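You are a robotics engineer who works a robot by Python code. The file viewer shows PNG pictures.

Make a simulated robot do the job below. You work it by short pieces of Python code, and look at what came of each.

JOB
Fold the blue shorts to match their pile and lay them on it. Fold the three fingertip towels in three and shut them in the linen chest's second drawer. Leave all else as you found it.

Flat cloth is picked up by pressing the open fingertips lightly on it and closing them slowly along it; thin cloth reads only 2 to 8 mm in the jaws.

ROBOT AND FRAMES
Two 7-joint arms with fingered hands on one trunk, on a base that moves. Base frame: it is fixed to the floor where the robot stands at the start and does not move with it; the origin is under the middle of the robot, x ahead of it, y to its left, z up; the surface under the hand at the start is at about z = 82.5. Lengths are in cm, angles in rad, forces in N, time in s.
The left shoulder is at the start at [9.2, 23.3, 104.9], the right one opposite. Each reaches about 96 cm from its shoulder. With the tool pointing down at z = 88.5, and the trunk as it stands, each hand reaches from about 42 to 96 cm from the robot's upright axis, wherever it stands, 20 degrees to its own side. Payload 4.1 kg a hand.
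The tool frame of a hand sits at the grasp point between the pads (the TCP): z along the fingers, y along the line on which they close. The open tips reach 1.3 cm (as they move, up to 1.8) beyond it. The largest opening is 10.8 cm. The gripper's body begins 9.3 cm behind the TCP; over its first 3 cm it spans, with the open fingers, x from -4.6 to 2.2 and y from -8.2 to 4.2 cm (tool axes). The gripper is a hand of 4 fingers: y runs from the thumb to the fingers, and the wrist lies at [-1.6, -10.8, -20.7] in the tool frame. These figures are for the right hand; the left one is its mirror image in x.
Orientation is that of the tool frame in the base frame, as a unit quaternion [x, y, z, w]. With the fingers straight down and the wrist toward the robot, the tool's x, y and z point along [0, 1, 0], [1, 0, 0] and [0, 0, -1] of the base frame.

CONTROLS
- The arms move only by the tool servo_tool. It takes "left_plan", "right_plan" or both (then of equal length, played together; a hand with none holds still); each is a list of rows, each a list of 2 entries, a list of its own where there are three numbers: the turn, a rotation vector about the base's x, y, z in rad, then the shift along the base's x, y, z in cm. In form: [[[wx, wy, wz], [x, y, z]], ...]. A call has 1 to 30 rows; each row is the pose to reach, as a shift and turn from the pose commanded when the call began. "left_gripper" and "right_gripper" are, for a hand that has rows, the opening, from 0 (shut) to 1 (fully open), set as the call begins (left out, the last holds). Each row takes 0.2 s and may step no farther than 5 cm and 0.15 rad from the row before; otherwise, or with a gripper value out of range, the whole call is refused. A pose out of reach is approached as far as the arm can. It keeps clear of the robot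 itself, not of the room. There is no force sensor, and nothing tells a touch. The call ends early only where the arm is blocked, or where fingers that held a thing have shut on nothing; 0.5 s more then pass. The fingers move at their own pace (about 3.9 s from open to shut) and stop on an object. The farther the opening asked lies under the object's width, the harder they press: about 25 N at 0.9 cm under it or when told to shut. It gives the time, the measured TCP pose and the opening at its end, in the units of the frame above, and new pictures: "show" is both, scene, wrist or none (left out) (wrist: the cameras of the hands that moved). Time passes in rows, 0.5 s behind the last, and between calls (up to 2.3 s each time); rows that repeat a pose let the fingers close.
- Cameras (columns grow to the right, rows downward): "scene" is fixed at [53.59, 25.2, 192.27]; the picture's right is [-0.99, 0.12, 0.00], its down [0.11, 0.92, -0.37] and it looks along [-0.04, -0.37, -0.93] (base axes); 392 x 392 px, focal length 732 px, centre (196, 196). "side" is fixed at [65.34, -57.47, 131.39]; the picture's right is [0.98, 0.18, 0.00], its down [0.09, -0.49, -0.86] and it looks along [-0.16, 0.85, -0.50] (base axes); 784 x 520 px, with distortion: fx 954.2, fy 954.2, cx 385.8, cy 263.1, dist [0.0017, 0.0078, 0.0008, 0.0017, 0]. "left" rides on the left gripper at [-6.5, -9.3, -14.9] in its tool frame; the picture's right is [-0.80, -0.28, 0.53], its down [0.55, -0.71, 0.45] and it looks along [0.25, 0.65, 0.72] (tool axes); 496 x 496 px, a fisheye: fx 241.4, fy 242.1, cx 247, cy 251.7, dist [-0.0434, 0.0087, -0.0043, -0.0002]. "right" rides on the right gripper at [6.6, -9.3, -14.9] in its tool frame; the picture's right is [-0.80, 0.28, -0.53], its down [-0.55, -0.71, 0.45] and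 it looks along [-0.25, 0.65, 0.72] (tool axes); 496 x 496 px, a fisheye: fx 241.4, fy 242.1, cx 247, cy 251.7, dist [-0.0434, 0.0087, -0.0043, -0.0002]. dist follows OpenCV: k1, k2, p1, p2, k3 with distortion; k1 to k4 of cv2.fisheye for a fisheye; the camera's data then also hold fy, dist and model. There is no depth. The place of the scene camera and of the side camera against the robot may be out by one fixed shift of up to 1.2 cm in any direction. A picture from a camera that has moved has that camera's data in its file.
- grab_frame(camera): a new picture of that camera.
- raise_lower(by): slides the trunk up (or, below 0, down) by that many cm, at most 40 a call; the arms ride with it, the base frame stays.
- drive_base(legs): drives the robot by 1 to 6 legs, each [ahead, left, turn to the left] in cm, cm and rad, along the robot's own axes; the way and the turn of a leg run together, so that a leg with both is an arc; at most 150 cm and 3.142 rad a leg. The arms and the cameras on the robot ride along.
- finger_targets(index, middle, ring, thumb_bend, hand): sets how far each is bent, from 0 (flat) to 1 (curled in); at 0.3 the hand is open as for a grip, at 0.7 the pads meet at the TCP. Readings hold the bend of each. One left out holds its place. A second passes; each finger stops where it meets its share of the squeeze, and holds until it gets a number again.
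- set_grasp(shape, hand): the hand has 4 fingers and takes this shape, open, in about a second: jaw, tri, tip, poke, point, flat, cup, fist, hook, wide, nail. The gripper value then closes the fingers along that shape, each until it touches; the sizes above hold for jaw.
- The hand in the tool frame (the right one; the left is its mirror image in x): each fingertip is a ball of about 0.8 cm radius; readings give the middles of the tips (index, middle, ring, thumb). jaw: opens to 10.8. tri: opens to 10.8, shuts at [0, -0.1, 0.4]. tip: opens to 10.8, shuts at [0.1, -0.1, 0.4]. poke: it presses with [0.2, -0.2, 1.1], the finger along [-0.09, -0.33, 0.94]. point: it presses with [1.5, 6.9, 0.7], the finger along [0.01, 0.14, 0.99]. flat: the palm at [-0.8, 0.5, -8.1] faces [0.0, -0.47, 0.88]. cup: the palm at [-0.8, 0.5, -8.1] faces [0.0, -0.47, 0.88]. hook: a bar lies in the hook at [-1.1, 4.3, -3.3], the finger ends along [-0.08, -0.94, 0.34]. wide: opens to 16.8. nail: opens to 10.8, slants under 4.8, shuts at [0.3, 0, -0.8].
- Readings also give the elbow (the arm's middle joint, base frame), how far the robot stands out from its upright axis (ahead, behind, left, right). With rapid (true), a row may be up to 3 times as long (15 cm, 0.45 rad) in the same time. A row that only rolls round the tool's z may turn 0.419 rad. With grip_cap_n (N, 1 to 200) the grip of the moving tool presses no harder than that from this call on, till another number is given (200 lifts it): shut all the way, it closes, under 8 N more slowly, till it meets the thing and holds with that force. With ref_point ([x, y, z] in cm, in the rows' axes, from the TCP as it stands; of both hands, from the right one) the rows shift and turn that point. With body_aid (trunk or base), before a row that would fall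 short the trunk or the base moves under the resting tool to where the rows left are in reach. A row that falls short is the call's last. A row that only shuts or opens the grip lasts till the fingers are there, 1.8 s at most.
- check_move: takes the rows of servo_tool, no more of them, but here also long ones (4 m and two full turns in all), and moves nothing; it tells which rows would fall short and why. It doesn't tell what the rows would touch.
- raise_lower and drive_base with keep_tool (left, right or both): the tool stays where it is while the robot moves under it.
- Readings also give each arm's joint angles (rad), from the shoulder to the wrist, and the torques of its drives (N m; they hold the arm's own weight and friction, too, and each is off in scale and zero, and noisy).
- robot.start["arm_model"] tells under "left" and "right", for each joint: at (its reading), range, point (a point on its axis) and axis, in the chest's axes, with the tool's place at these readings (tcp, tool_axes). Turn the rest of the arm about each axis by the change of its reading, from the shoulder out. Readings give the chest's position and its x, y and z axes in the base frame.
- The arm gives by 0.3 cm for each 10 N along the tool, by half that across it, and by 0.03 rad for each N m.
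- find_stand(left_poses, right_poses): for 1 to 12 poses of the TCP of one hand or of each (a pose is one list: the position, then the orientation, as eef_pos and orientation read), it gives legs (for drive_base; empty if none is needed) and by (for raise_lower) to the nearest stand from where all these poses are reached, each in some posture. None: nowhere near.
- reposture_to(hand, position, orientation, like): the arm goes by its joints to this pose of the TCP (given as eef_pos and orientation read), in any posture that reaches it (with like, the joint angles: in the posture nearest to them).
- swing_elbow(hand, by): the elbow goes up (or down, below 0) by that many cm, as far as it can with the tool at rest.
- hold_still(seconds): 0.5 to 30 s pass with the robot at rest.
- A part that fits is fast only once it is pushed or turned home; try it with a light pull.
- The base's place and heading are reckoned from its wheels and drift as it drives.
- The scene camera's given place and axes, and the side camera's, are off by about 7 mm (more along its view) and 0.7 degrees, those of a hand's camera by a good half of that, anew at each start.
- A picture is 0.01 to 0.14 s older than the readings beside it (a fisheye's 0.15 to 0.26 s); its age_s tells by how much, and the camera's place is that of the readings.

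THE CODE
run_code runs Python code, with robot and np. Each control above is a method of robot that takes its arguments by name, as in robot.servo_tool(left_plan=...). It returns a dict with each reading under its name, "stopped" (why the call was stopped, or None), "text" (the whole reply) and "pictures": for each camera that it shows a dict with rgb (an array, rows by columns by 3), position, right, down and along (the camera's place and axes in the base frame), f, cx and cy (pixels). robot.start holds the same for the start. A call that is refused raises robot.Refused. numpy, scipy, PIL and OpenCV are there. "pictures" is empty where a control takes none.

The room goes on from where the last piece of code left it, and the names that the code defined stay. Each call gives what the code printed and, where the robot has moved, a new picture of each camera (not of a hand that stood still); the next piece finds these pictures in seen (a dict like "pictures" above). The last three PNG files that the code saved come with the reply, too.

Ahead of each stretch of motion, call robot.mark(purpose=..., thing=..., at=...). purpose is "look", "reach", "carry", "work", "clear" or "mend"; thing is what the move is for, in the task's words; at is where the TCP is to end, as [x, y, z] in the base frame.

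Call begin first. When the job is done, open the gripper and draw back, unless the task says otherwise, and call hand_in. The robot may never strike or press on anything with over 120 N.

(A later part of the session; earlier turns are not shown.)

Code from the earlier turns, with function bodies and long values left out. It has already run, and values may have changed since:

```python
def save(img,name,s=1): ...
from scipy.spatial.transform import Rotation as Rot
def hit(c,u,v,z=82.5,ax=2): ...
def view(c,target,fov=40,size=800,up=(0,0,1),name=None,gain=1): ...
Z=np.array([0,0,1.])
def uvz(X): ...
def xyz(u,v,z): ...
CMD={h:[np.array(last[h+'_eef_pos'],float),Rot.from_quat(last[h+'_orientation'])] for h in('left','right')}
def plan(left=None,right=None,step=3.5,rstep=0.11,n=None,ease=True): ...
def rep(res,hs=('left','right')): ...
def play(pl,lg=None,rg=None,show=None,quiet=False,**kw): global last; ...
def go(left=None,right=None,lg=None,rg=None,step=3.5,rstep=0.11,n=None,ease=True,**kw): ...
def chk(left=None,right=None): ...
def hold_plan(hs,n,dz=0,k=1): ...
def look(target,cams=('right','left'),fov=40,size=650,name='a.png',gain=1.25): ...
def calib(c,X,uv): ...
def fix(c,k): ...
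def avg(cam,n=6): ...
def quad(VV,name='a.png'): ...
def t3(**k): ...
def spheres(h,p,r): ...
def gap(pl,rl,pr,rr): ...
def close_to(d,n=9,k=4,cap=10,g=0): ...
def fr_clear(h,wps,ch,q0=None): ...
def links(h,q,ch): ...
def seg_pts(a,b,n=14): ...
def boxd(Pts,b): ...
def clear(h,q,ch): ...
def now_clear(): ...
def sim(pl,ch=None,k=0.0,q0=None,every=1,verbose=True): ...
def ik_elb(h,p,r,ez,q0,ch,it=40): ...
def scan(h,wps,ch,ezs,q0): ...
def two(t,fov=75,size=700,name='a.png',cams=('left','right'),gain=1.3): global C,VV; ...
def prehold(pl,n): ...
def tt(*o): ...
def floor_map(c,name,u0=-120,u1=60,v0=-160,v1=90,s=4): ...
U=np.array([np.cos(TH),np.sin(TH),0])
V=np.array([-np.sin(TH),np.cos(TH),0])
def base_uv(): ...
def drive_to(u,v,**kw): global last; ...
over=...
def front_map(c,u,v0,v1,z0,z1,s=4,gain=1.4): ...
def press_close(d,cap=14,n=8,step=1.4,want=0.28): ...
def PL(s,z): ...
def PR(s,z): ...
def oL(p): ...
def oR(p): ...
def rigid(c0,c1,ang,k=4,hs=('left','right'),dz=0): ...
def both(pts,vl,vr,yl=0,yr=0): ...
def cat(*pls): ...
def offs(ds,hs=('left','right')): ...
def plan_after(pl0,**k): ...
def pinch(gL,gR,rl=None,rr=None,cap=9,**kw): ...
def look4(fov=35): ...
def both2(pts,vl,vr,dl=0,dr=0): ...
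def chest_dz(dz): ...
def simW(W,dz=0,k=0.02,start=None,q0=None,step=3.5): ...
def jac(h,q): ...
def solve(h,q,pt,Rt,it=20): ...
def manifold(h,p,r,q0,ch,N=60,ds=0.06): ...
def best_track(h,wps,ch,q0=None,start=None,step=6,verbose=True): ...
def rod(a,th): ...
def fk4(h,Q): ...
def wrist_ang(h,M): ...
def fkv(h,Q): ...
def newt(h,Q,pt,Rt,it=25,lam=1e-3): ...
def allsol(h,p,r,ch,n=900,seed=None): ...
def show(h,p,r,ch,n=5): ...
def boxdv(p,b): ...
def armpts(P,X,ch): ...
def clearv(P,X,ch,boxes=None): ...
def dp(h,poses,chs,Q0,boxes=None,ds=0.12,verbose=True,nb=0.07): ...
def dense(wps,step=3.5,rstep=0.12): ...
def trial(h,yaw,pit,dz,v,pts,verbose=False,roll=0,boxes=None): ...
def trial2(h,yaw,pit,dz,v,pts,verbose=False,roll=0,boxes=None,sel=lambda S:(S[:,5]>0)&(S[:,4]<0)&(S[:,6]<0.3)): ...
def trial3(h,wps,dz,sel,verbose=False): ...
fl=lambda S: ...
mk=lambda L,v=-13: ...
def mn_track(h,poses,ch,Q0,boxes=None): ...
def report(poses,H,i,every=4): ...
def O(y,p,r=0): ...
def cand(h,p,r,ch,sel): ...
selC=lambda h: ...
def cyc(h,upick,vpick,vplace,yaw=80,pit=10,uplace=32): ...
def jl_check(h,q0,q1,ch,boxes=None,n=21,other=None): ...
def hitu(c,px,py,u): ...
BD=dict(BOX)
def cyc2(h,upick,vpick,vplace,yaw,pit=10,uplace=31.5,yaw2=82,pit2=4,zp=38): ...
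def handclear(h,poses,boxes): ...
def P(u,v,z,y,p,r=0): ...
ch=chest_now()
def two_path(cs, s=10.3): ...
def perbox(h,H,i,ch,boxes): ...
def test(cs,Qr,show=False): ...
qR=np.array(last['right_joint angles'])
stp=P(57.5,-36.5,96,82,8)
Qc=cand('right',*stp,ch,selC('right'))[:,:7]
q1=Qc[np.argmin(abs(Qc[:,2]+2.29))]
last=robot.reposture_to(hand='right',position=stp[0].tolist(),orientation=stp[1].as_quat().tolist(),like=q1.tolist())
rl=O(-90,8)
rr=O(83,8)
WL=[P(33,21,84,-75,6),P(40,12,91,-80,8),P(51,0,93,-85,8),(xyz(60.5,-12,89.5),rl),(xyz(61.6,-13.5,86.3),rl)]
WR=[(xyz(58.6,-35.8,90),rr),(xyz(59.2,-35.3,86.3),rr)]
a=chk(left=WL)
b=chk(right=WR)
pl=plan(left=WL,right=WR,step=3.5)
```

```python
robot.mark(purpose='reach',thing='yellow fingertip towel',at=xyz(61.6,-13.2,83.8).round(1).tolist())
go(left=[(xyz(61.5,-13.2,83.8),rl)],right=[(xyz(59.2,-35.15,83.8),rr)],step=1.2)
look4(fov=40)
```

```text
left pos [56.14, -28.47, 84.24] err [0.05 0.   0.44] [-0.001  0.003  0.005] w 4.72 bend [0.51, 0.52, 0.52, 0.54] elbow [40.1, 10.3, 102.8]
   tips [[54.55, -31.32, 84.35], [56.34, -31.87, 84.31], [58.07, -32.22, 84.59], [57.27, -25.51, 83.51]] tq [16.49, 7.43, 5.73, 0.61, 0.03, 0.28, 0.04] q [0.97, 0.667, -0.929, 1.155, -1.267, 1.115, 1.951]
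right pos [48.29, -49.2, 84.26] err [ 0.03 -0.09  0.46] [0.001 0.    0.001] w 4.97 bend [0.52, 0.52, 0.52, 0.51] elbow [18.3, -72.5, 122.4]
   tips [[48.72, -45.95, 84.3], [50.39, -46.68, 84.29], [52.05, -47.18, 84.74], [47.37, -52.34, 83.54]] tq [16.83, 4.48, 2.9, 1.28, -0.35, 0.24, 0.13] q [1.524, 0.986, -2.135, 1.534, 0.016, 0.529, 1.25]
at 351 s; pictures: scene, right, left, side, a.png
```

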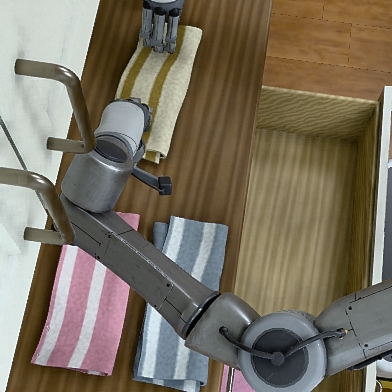

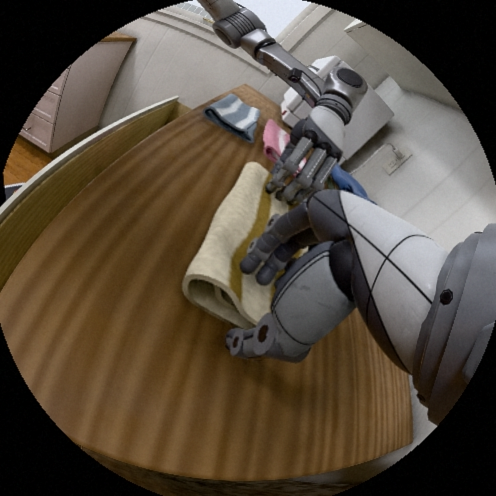

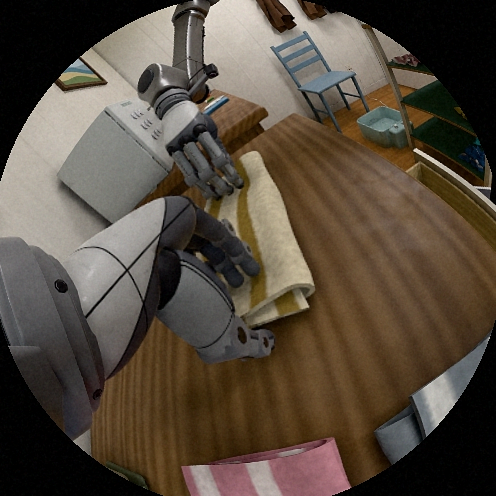

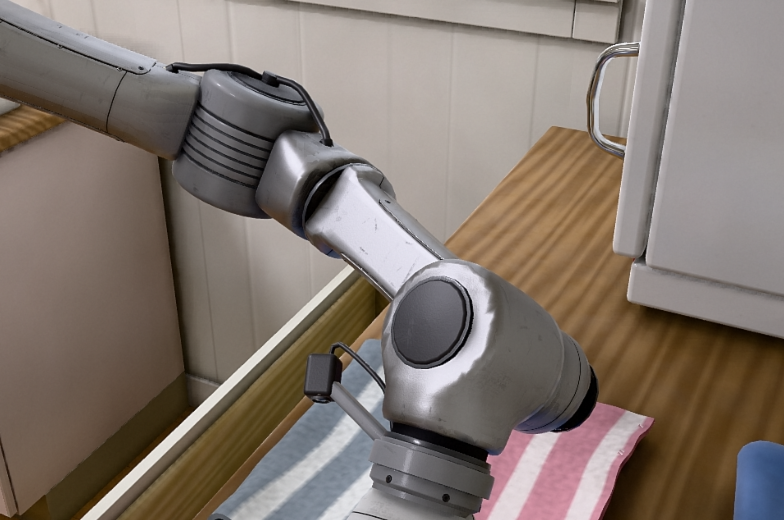

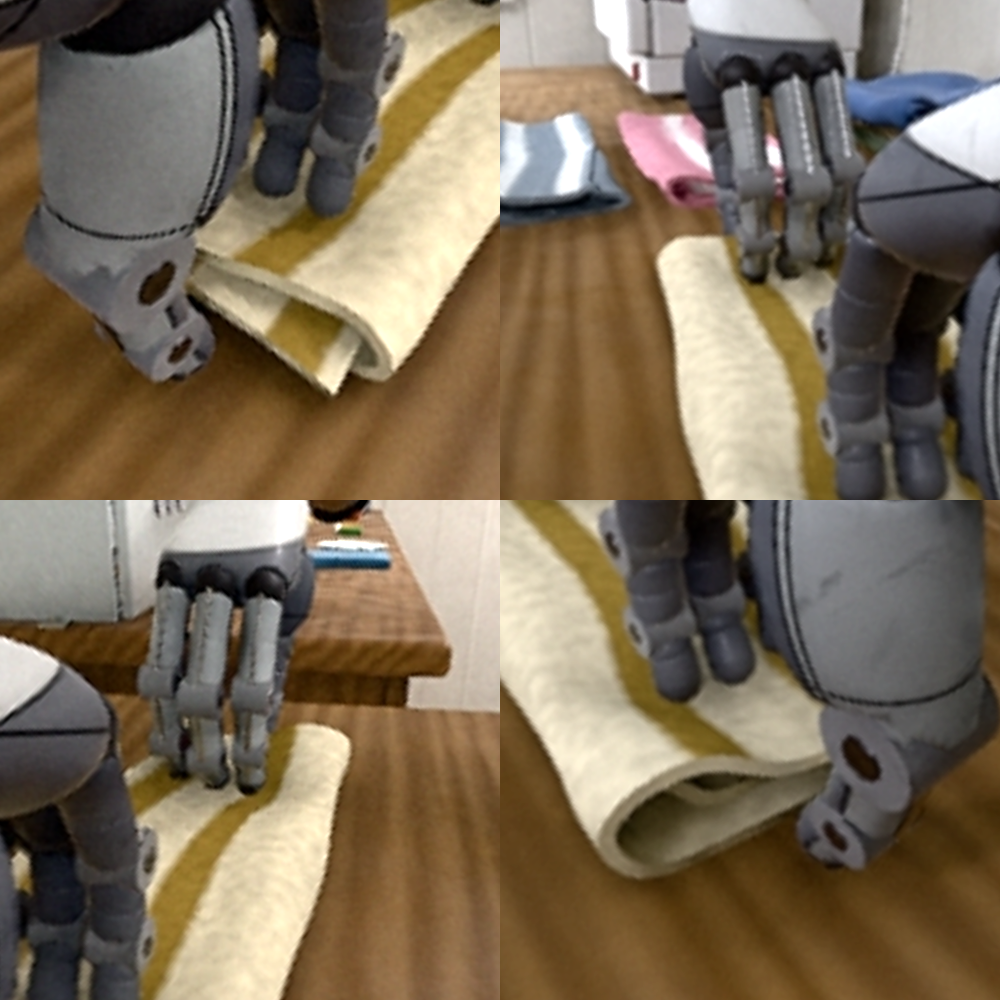

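```python
robot.mark(purpose='work',thing='yellow fingertip towel',at=xyz(61.4,-15.0,83.85).round(1).tolist())
close_to({'left':(xyz(61.4,-15.0,83.85),O(-90,11)),'right':(xyz(59.4,-33.35,83.85),O(83,11))},n=10,k=7,cap=11)
look4(fov=40)
```

```text
left pos [55.53, -30.35, 84.39] err [-0.   -0.16  0.54] [-0.008  0.003  0.004] w 0.88 bend [0.68, 0.66, 0.7, 0.66] elbow [39.8, 9.6, 101.8]
   tips [[54.41, -31.1, 84.1], [56.07, -31.86, 84.22], [58.12, -31.62, 84.39], [55.84, -29.24, 83.83]] tq [14.9, 11.13, 5.87, 0.03, -0.94, 0.42, -0.07] q [0.953, 0.637, -0.909, 1.15, -1.243, 1.091, 1.932]
right pos [48.96, -47.36, 84.35] err [0.05 0.06 0.5 ] [ 0.003 -0.005  0.002] w 0.73 bend [0.67, 0.67, 0.7, 0.67] elbow [18.4, -72.5, 120.9]
   tips [[48.64, -45.87, 84.18], [50.33, -46.57, 84.11], [51.67, -47.8, 84.39], [48.66, -48.51, 83.78]] tq [16.6, 8.69, 2.31, -0.15, -0.44, -0.4, 0.13] q [1.478, 0.976, -2.07, 1.536, 0.042, 0.518, 1.218]
at 354 s; pictures: scene, right, left, side, a.png
```

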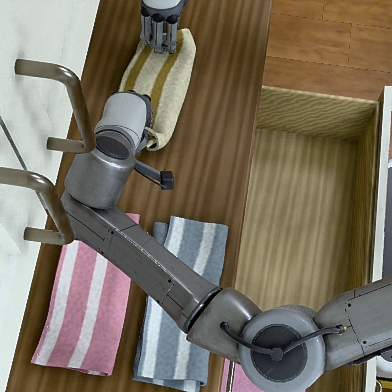

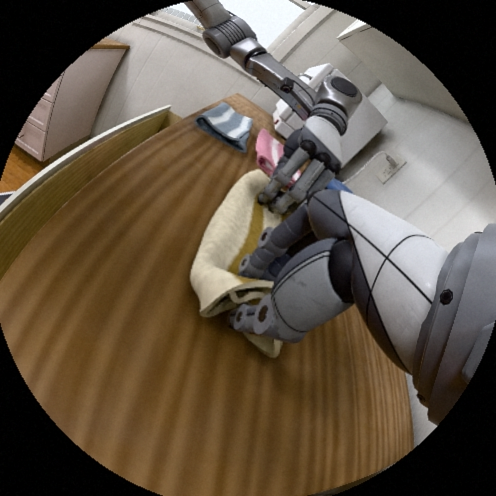

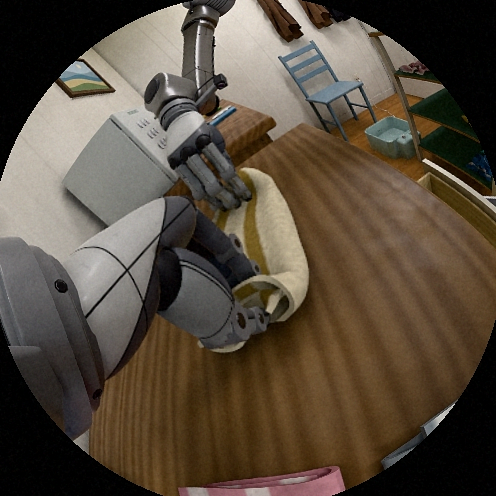

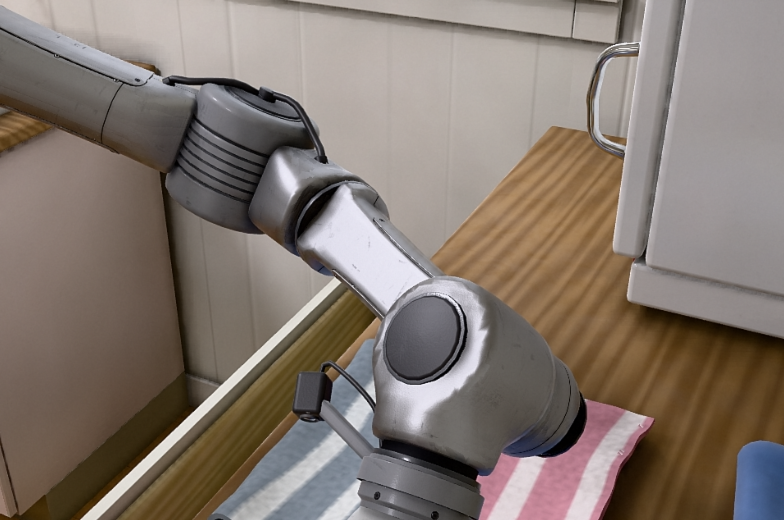

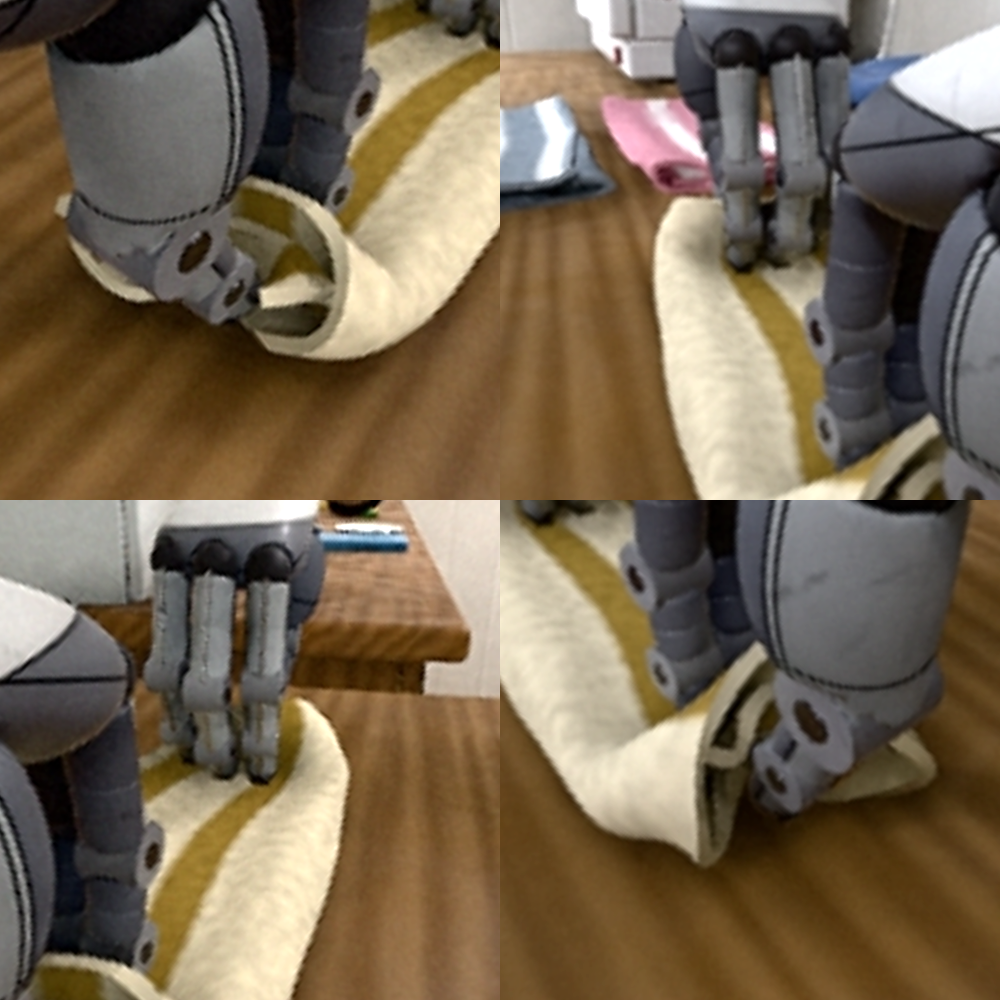

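```python
def carryW(cs,s=9.1):
    # cs: (u,v,z,pitch,ang) ang = packet axis angle from V, degrees ccw
    L=[];R=[]
    for u,v,z,p,a in cs:
        d=np.array([-np.sin(np.radians(a)),np.cos(np.radians(a))])*s
        L.append(P(u+d[0],v+d[1],z,-85+a*0.8,p)); R.append(P(u-d[0],v-d[1],z,86+a*0.5,p))
    return L,R
cs1=[(60.4,-24.2,86.5,11,-6.2),(58,-20.5,90.5,10,-5),(52,-11,92,9,-3)]
cs2=[(41,-1,91.5,8,0),(35,1,88,8,0),(32.3,1,78,6,0),(30.8,-4,60,3,0),(30.8,-10.5,49,-1,0),(30.8,-11,42.5,-4,0)]
L1,R1=carryW(cs1); L2,R2=carryW(cs2)
a=chk(left=L1+L2,right=R1+R2)
for h,W in (('left',L1+L2),('right',R1+R2)):
    poses=dense([tuple(CMD[h])]+W); mm,cc,j,H=mn_track(h,poses,ch,[last[h+'_joint angles']],BD); print(h,mm.round(2),perbox(h,H,0,ch,BD),round(handclear(h,poses[6:],BD),1)); report(poses,H,0,5)
assert 'short' not in a['text']
robot.mark(purpose='carry',thing='yellow fingertip towel',at=L1[-1][0].round(1).tolist())
go(left=L1,right=R1,step=2.6)
c=(CMD['left'][0]+CMD['right'][0])/2
look({'left':c,'right':c},fov=60,size=750)
```

```text
every row is in reach
left fingertips at the last pose, as now bent (base frame): [[28.3, -10.5, 41.9], [30.0, -11.1, 42.0], [32.0, -10.7, 42.3], [29.5, -8.4, 42.3]]
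right fingertips at the last pose, as now bent (base frame): [[24.2, -26.0, 42.0], [26.0, -26.5, 41.9], [27.5, -27.6, 42.4], [24.2, -28.4, 42.3]]
left [0.5] {'counter': (4.6, 21), 'pile': (5.9, 30), 'thandle': (2.9, 28)} 2.7
    [ 61. -15.  84.] [ 0.96  0.62 -0.92  1.12 -1.25  1.1   1.92] m 0.91 j6 c 9.5 elb [ 36.  19. 102.]
    [56. -7. 91.] [ 0.9   0.91 -0.84  1.48 -1.22  1.13  2.09] m 0.87 j6 c 15.4 elb [ 32.  29. 106.]
    [46.  4. 92.] [ 0.61  1.25 -0.7   1.8  -1.11  1.08  2.04] m 0.71 j4 c 16.6 elb [ 20.  38. 109.]
    [35. 10. 88.] [ 0.16  1.51 -0.53  2.02 -0.99  0.9   1.81] m 0.50 j4 c 15.4 elb [  8.  42. 113.]
    [32.  8. 72.] [ 0.1   1.27 -0.74  1.88 -1.27  0.77  1.74] m 0.63 j4 c 5.3 elb [  8.  40. 104.]
    [31.  3. 57.] [ 0.13  0.97 -0.91  1.6  -1.49  0.68  1.71] m 0.91 j4 c 3.8 elb [ 9. 34. 93.]
    [31. -2. 42.] [ 0.19  0.62 -1.01  1.14 -1.6   0.59  1.59] m 1.02 j2 c 4.2 elb [12. 24. 85.]
right [0.33] {'counter': (3.0, 25), 'table': (5.4, 27), 'dside': (4.6, 30)} 3.7
    [ 59. -33.  84.] [ 1.47  0.96 -2.07  1.51  0.05  0.53  1.22] m 0.49 j3 c 6.3 elb [ 36. -65. 120.]
    [ 54. -25.  91.] [ 1.69  0.94 -2.13  1.77  0.01  0.34  1.42] m 0.44 j3 c 16.5 elb [ 37. -62. 127.]
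    [ 45. -14.  92.] [ 1.77  0.77 -2.11  2.01  0.01  0.01  1.56] m 0.46 j3 c 14.2 elb [ 40. -56. 129.]
    [35. -8. 88.] [ 1.72  0.58 -2.08  2.18 -0.02 -0.34  1.64] m 0.33 j4 c 12.1 elb [ 42. -49. 126.]
    [ 32. -10.  72.] [ 1.38  0.44 -2.17  1.99 -0.19 -0.45  1.57] m 0.39 j3 c 6.1 elb [ 42. -48. 111.]
    [ 31. -15.  57.] [ 1.05  0.43 -2.18  1.66 -0.37 -0.32  1.49] m 0.39 j3 c 3.0 elb [ 37. -52.  99.]
    [ 31. -20.  42.] [ 0.74  0.35 -2.08  1.16 -0.48 -0.07  1.38] m 0.49 j3 c 4.6 elb [ 29. -52.  89.]
left pos [50.28, -15.2, 91.96] err [ 0.03  0.05 -0.04] [-0.004 -0.002  0.002] w 0.77 bend [0.68, 0.67, 0.71, 0.66] elbow [34.9, 24.8, 106.7]
   tips [[49.29, -16.05, 91.72], [50.91, -16.62, 91.73], [52.92, -16.1, 92.06], [50.6, -14.08, 91.53]] tq [16.13, 13.74, 10.22, 0.48, 1.69, -0.09, 0.01] q [0.805, 1.054, -0.778, 1.618, -1.182, 1.129, 2.091]
right pos [44.7, -32.49, 92.07] err [0.02 0.09 0.07] [-0.005 -0.001 -0.003] w 0.38 bend [0.67, 0.66, 0.71, 0.68] elbow [21.7, -67.5, 128.9]
   tips [[44.23, -31.04, 91.73], [45.96, -31.75, 91.67], [47.47, -33.1, 92.16], [44.3, -33.42, 91.53]] tq [20.65, 8.62, 6.82, -0.26, 0.19, 0.22, 0.07] q [1.752, 0.88, -2.128, 1.88, -0.002, 0.208, 1.501]
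at 356 s; pictures: scene, right, left, side, a.png
```

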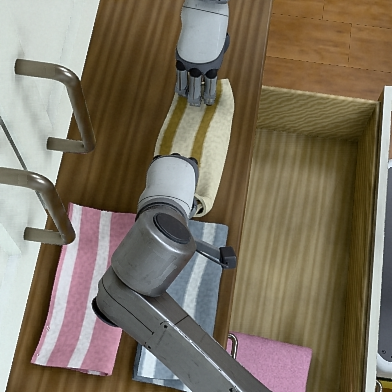

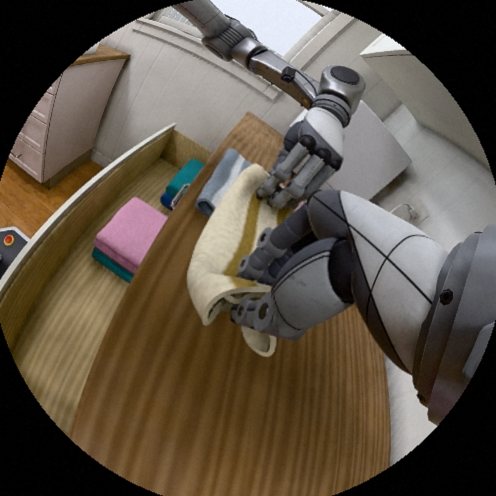

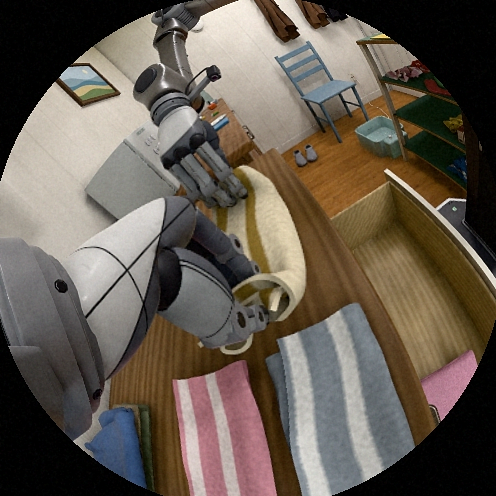

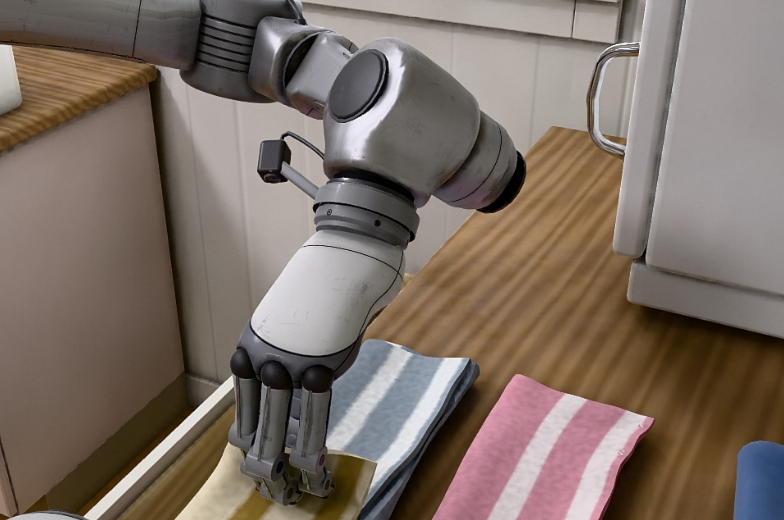

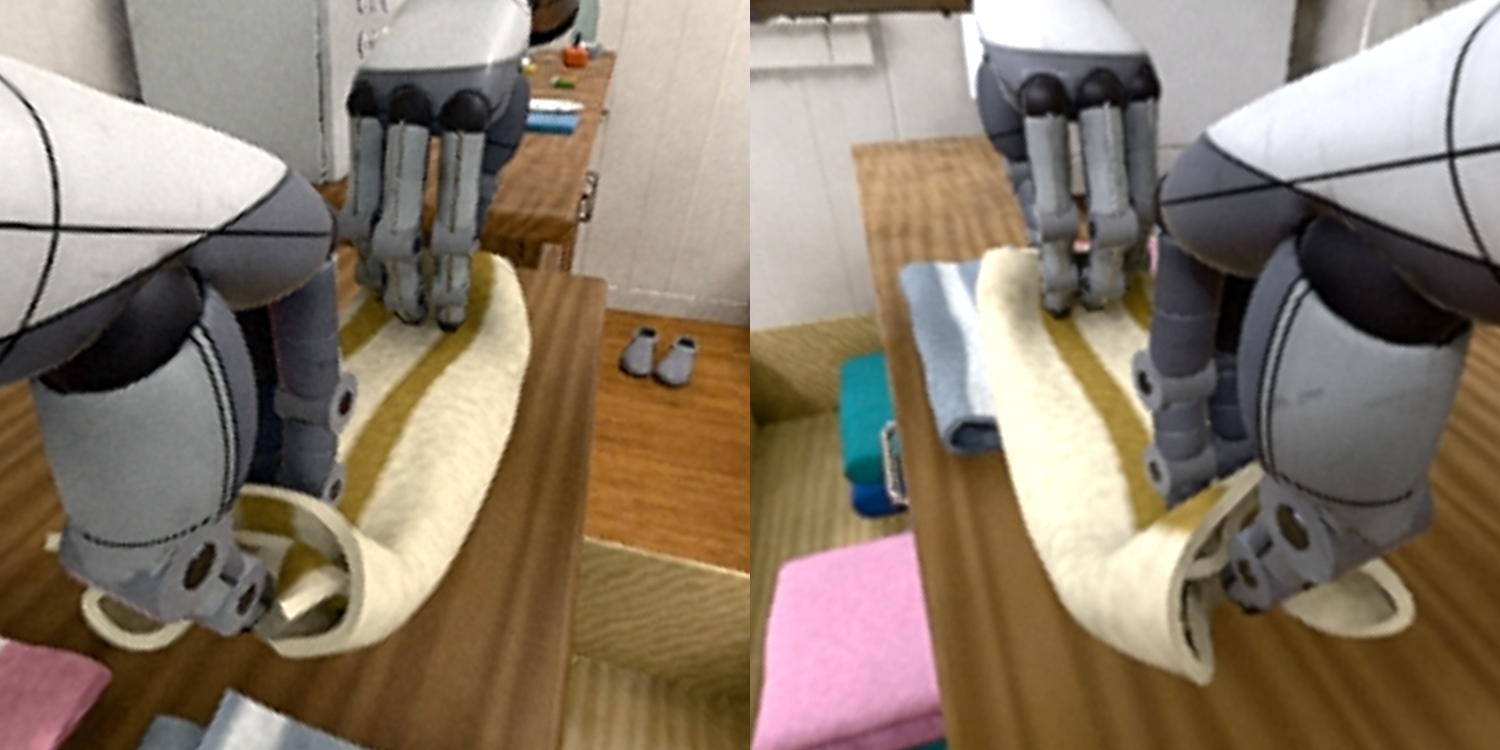

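```python
for h,W in (('left',L2),('right',R2)):
    poses=dense([tuple(CMD[h])]+W); mm,cc,j,H=mn_track(h,poses,ch,[last[h+'_joint angles']],BD); print(h,mm.round(2),perbox(h,H,0,ch,BD),round(handclear(h,poses[2:],BD),1),H[-1][0][0].round(2))
robot.mark(purpose='carry',thing='yellow fingertip towel',at=L2[-1][0].round(1).tolist())
pl=plan(left=L2,right=R2,step=3.2); print(len(pl['left'][0]))
play(pl)
print(last['chest position'],now_clear())
c=(CMD['left'][0]+CMD['right'][0])/2
look({'left':c,'right':c},fov=75,size=750,gain=1.6)
```

```text
left [0.5] {'counter': (4.6, 14), 'pile': (5.9, 23), 'thandle': (2.9, 20)} 2.7 [ 0.18  0.62 -1.01  1.14 -1.6   0.59  1.59]
right [0.33] {'counter': (3.0, 18), 'table': (5.4, 20), 'dside': (4.6, 23)} 3.7 [ 0.74  0.35 -2.08  1.16 -0.49 -0.07  1.39]
26
left pos [29.16, -9.85, 42.56] err [-0.13 -0.15  0.06] [-0.007  0.004  0.003] w 0.73 bend [0.68, 0.67, 0.71, 0.66] elbow [17.5, 20.2, 85.1]
   tips [[28.22, -10.67, 42.1], [29.86, -11.16, 42.05], [31.68, -10.62, 42.53], [29.44, -8.65, 42.4]] tq [7.85, 13.72, 5.62, 1.57, 0.08, -0.09, -0.01] q [0.18, 0.625, -1.009, 1.147, -1.592, 0.585, 1.581]
right pos [24.62, -27.05, 42.66] err [-0.02  0.25  0.16] [0.005 0.002 0.002] w 0.28 bend [0.67, 0.66, 0.71, 0.69] elbow [14.9, -57.5, 89.1]
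   tips [[24.07, -25.71, 42.07], [25.85, -26.33, 42.06], [27.41, -27.56, 42.64], [24.24, -28.08, 42.35]] tq [13.92, 7.56, 2.01, 3.79, -0.26, -0.16, 0.02] q [0.74, 0.354, -2.082, 1.185, -0.442, -0.091, 1.344]
left {'counter': 5.7}
right {'counter': 6.2}
[-8.65, -18.15, 116.75] None
at 362 s; pictures: scene, right, left, side, a.png
```

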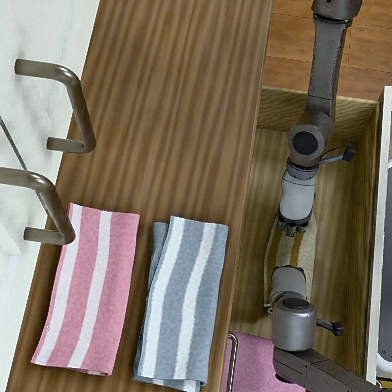

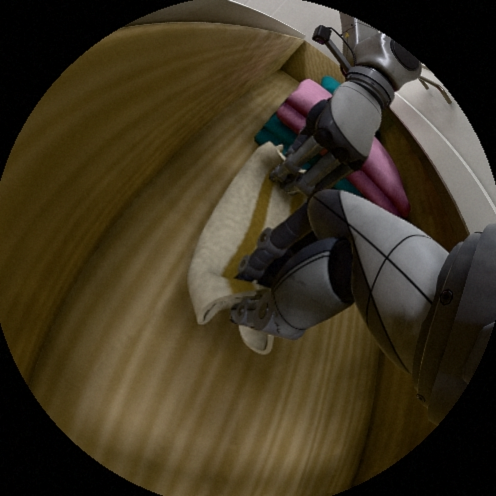

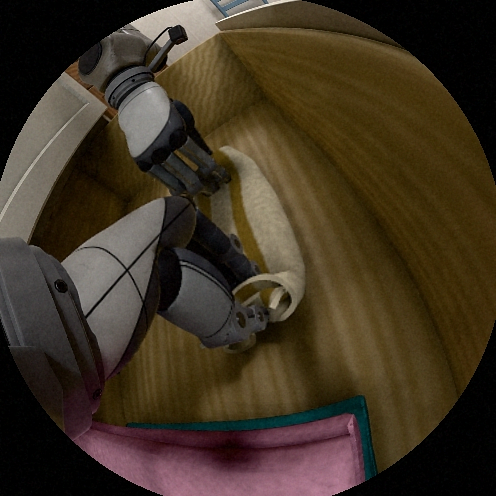

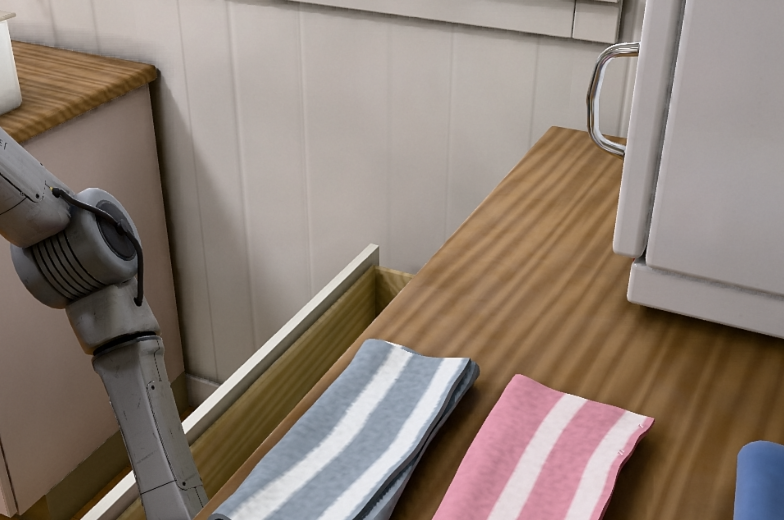

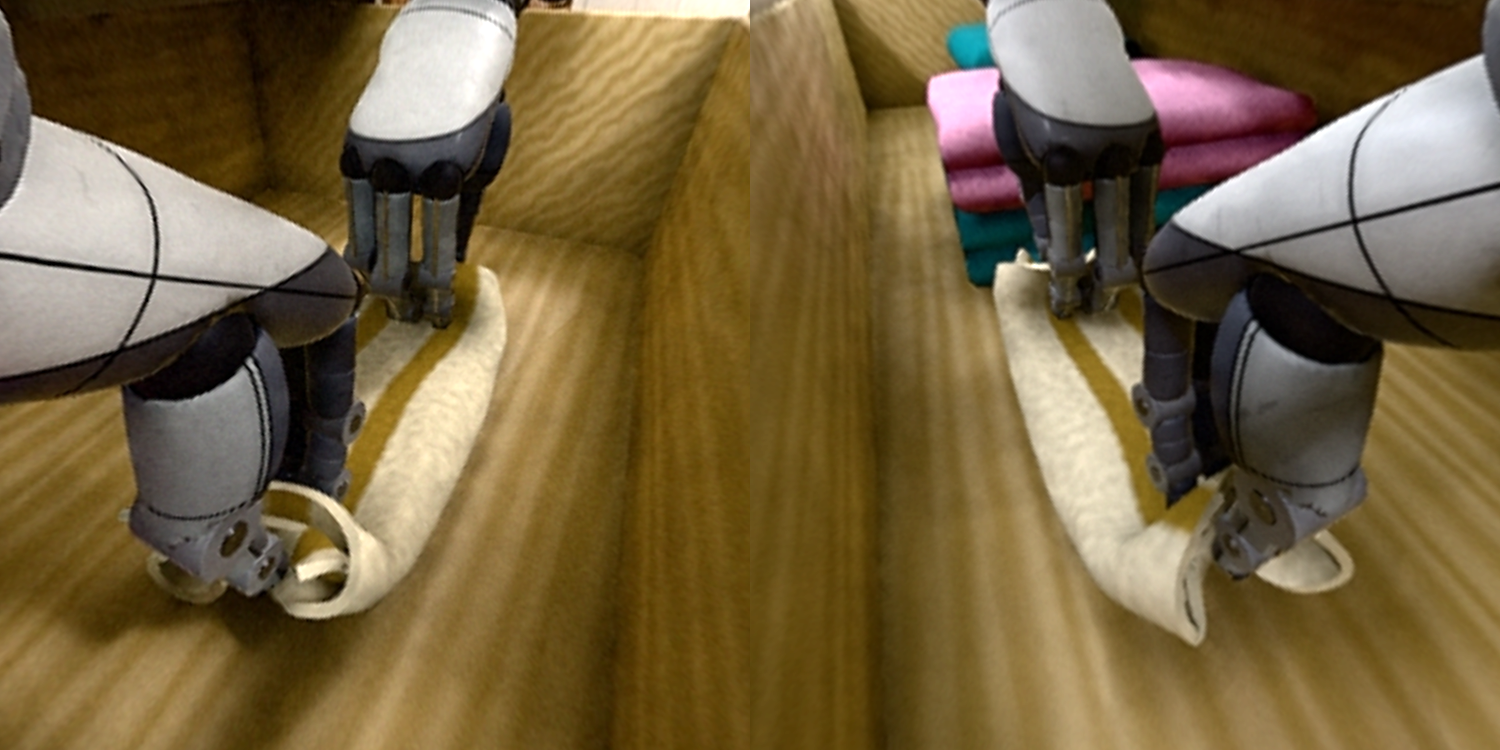

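```python
cL=avg('left',6); cR=avg('right',6)
VV={'left':view(cL,xyz(27,6,38),40,700,gain=2.0,up=U),'right':view(cR,xyz(27,6,38),25,700,gain=2.0)}
VV['left2']=view(cL,xyz(20,-40,38),30,700,gain=2.2); VV['right2']=view(cR,xyz(20,-40,38),50,700,gain=2.2,up=U)
save(np.vstack([np.hstack([VV['left']['rgb'],VV['right']['rgb']]),np.hstack([VV['left2']['rgb'],VV['right2']['rgb']])]),'a.png')
print(uvz(cL['position']),uvz(cR['position']))
```

```text
[23.43017141  5.70439023 58.06      ] [ 23.71043494 -27.69199658  58.12      ]
at 362 s; pictures: a.png
```

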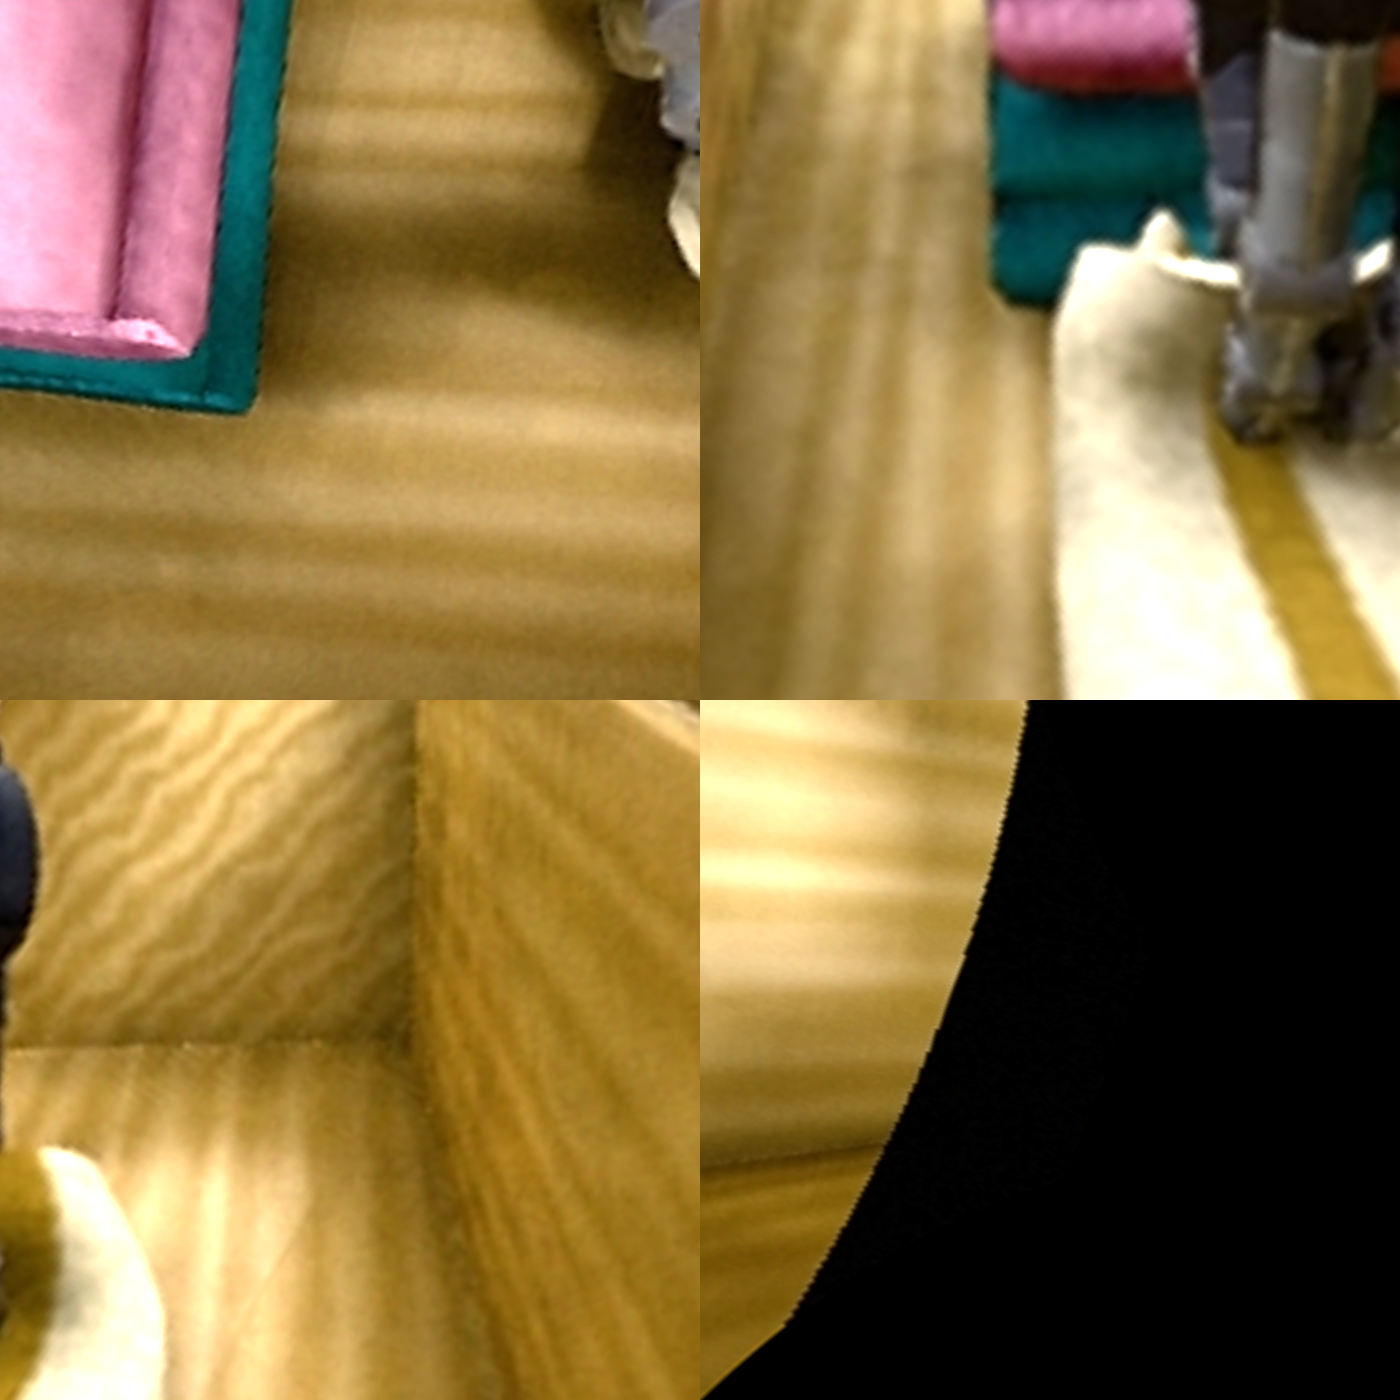

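```python
print('teal corner',t3(left=(250,410),right=(1000-700,302)))
for z in (36.5,37,37.5,38): print(z,uvz(hit(VV['left2'],412,342,z)).round(1),uvz(hit(VV['left2'],100,346,z)).round(1),uvz(hit(VV['right2'],100,458,z)).round(1))
```

```text
teal corner (array([25.8,  8.1, 38.3]), array([0.1, 0.1]))
36.5 [ 17.1 -44.1  36.5] [ 30.  -44.6  36.5] [ 17.3 -32.5  36.5]
37 [ 17.2 -42.9  37. ] [ 29.9 -43.4  37. ] [ 17.4 -32.3  37. ]
37.5 [ 17.4 -41.7  37.5] [ 29.7 -42.3  37.5] [ 17.6 -32.2  37.5]
38 [ 17.5 -40.6  38. ] [ 29.6 -41.1  38. ] [ 17.7 -32.1  38. ]
at 362 s; pictures: none, as the robot has not moved
```

```python
L3,R3=carryW([(30.8,-11,39.6,-3,0)],s=9.2)
for h,W in (('left',L3),('right',R3)):
    poses=dense([tuple(CMD[h])]+W); mm,cc,j,H=mn_track(h,poses,ch,[last[h+'_joint angles']],BD); print(h,mm.round(2),perbox(h,H,0,ch,BD),round(handclear(h,poses,BD),1))
robot.mark(purpose='carry',thing='yellow fingertip towel',at=L3[-1][0].round(1).tolist())
go(left=L3,right=R3,step=1.2)
c=(CMD['left'][0]+CMD['right'][0])/2
look({'left':c,'right':c},fov=60,size=750,gain=1.8)
```

```text
left [0.95] {'counter': (5.1, 1), 'dfront': (5.2, 1), 'pile': (2.7, 1), 'thandle': (4.2, 0)} 3.1
right [0.49] {'dside': (3.1, 1)} 3.6
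left pos [29.19, -9.79, 39.91] err [-0.13 -0.18  0.31] [-0.014  0.004  0.001] w 0.77 bend [0.69, 0.68, 0.71, 0.66] elbow [16.1, 18.1, 83.5]
   tips [[28.25, -10.57, 39.41], [29.83, -11.02, 39.46], [31.7, -10.57, 39.89], [29.4, -8.48, 39.69]] tq [5.15, 12.27, 4.06, -0.38, -0.65, -0.15, -0.01] q [0.155, 0.55, -0.96, 1.004, -1.485, 0.597, 1.381]
right pos [24.63, -27.09, 39.89] err [0.01 0.31 0.29] [0.004 0.003 0.003] w 0.28 bend [0.67, 0.67, 0.71, 0.69] elbow [11.8, -56.1, 86.3]
   tips [[24.05, -25.74, 39.48], [25.86, -26.36, 39.3], [27.37, -27.6, 39.92], [24.25, -28.12, 39.56]] tq [10.93, 7.19, 1.37, 1.88, -0.17, -0.28, -0.01] q [0.63, 0.325, -1.97, 1.031, -0.475, 0.009, 1.25]
at 363 s; pictures: scene, right, left, side, a.png
```

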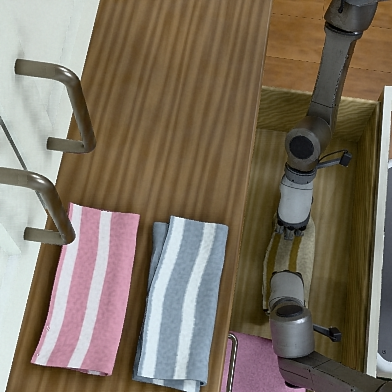

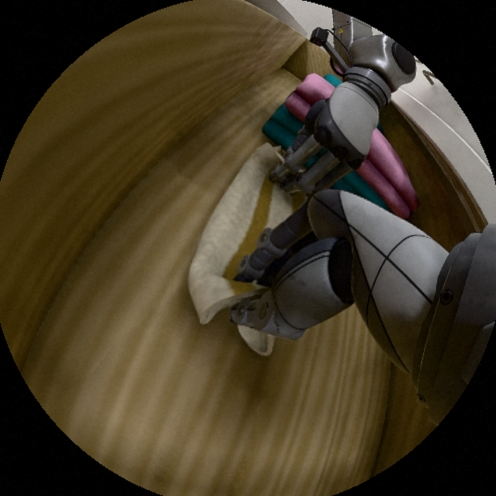

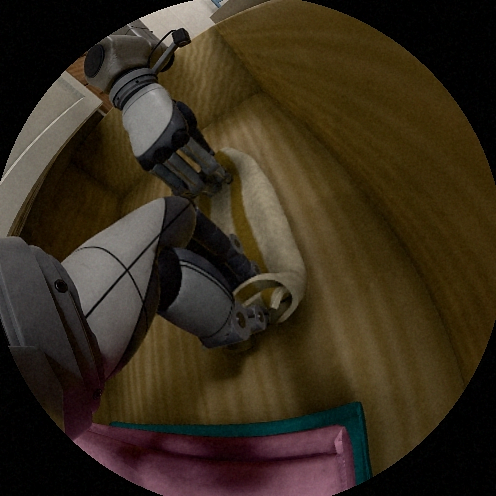

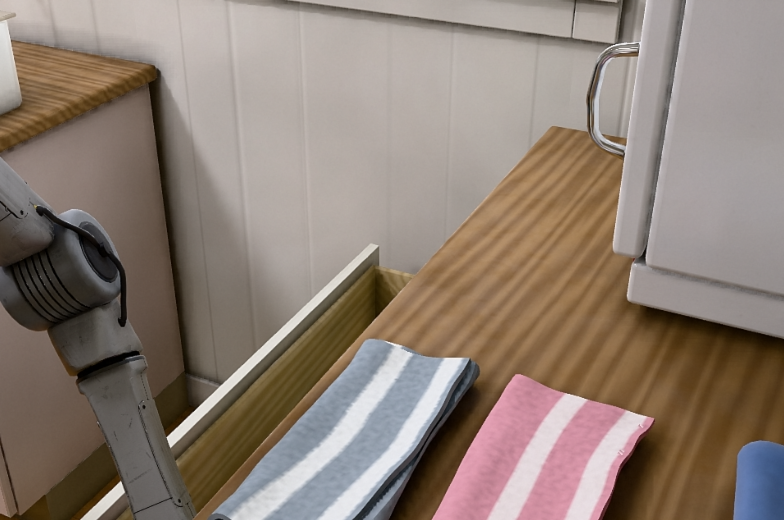

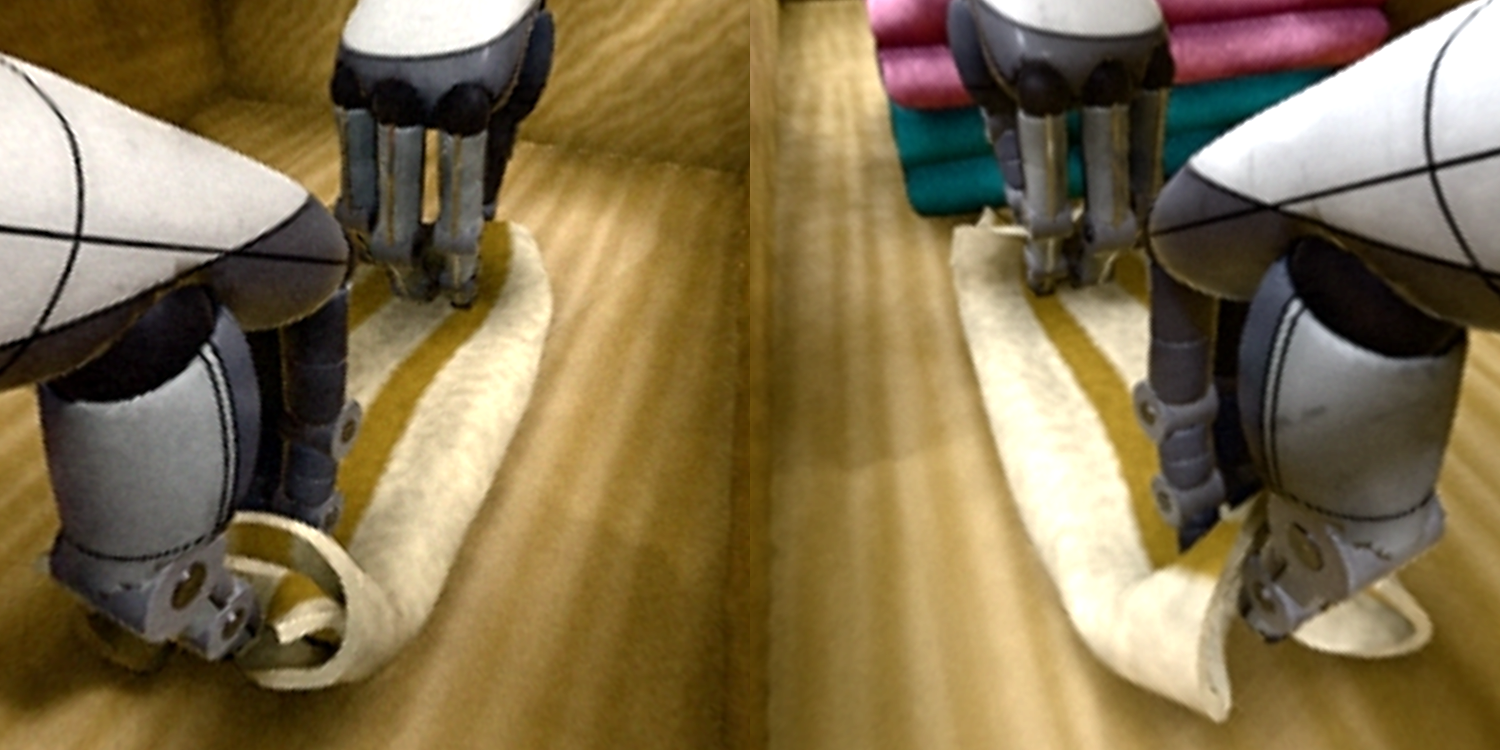

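```python
def release(out=1.4,up=(0.2,0.35,0.45,0.5,0.55,0.7,1.0,1.7,3.0,4.8,6.5),g=0.42):
    pl={}
    n=len(up)
    for h,sg in (('left',1),('right',-1)):
        p,r=CMD[h]
        o=np.minimum(1,np.arange(1,n+1)/6)*out
        pl[h]=(np.array([p+sg*V*a+Z*b for a,b in zip(o,up)]),Rot.concatenate([r]*n))
    return pl
pl=release()
robot.mark(purpose='clear',thing='yellow fingertip towel',at=pl['left'][0][-1].round(1).tolist())
play(pl,lg=0.42,rg=0.42)
c=xyz(30.8,-11,39)
look({'left':c,'right':c},fov=65,size=750,gain=1.8)
```

```text
left pos [29.73, -8.26, 46.08] err [ 0.05 -0.01 -0.02] [-0.004  0.003  0.003] w 4.62 bend [0.53, 0.53, 0.53, 0.52] elbow [17.6, 23.3, 86.9]
   tips [[28.37, -11.06, 45.45], [30.27, -11.36, 45.54], [32.01, -11.74, 45.89], [30.55, -5.23, 45.96]] tq [8.1, 9.95, 5.58, 3.18, 1.17, 0.05, 0.14] q [0.166, 0.719, -0.983, 1.286, -1.616, 0.616, 1.658]
right pos [24.27, -28.75, 46.04] err [ 0.01  0.   -0.06] [-0.004  0.004  0.002] w 4.69 bend [0.53, 0.53, 0.53, 0.53] elbow [16.2, -60.5, 91.8]
   tips [[24.33, -25.63, 45.52], [26.26, -26.22, 45.41], [27.93, -26.72, 45.8], [23.55, -31.75, 45.88]] tq [14.16, 3.94, 4.31, 5.46, -0.36, 0.34, 0.1] q [0.812, 0.442, -2.117, 1.356, -0.422, -0.154, 1.349]
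at 366 s; pictures: scene, right, left, side, a.png
```

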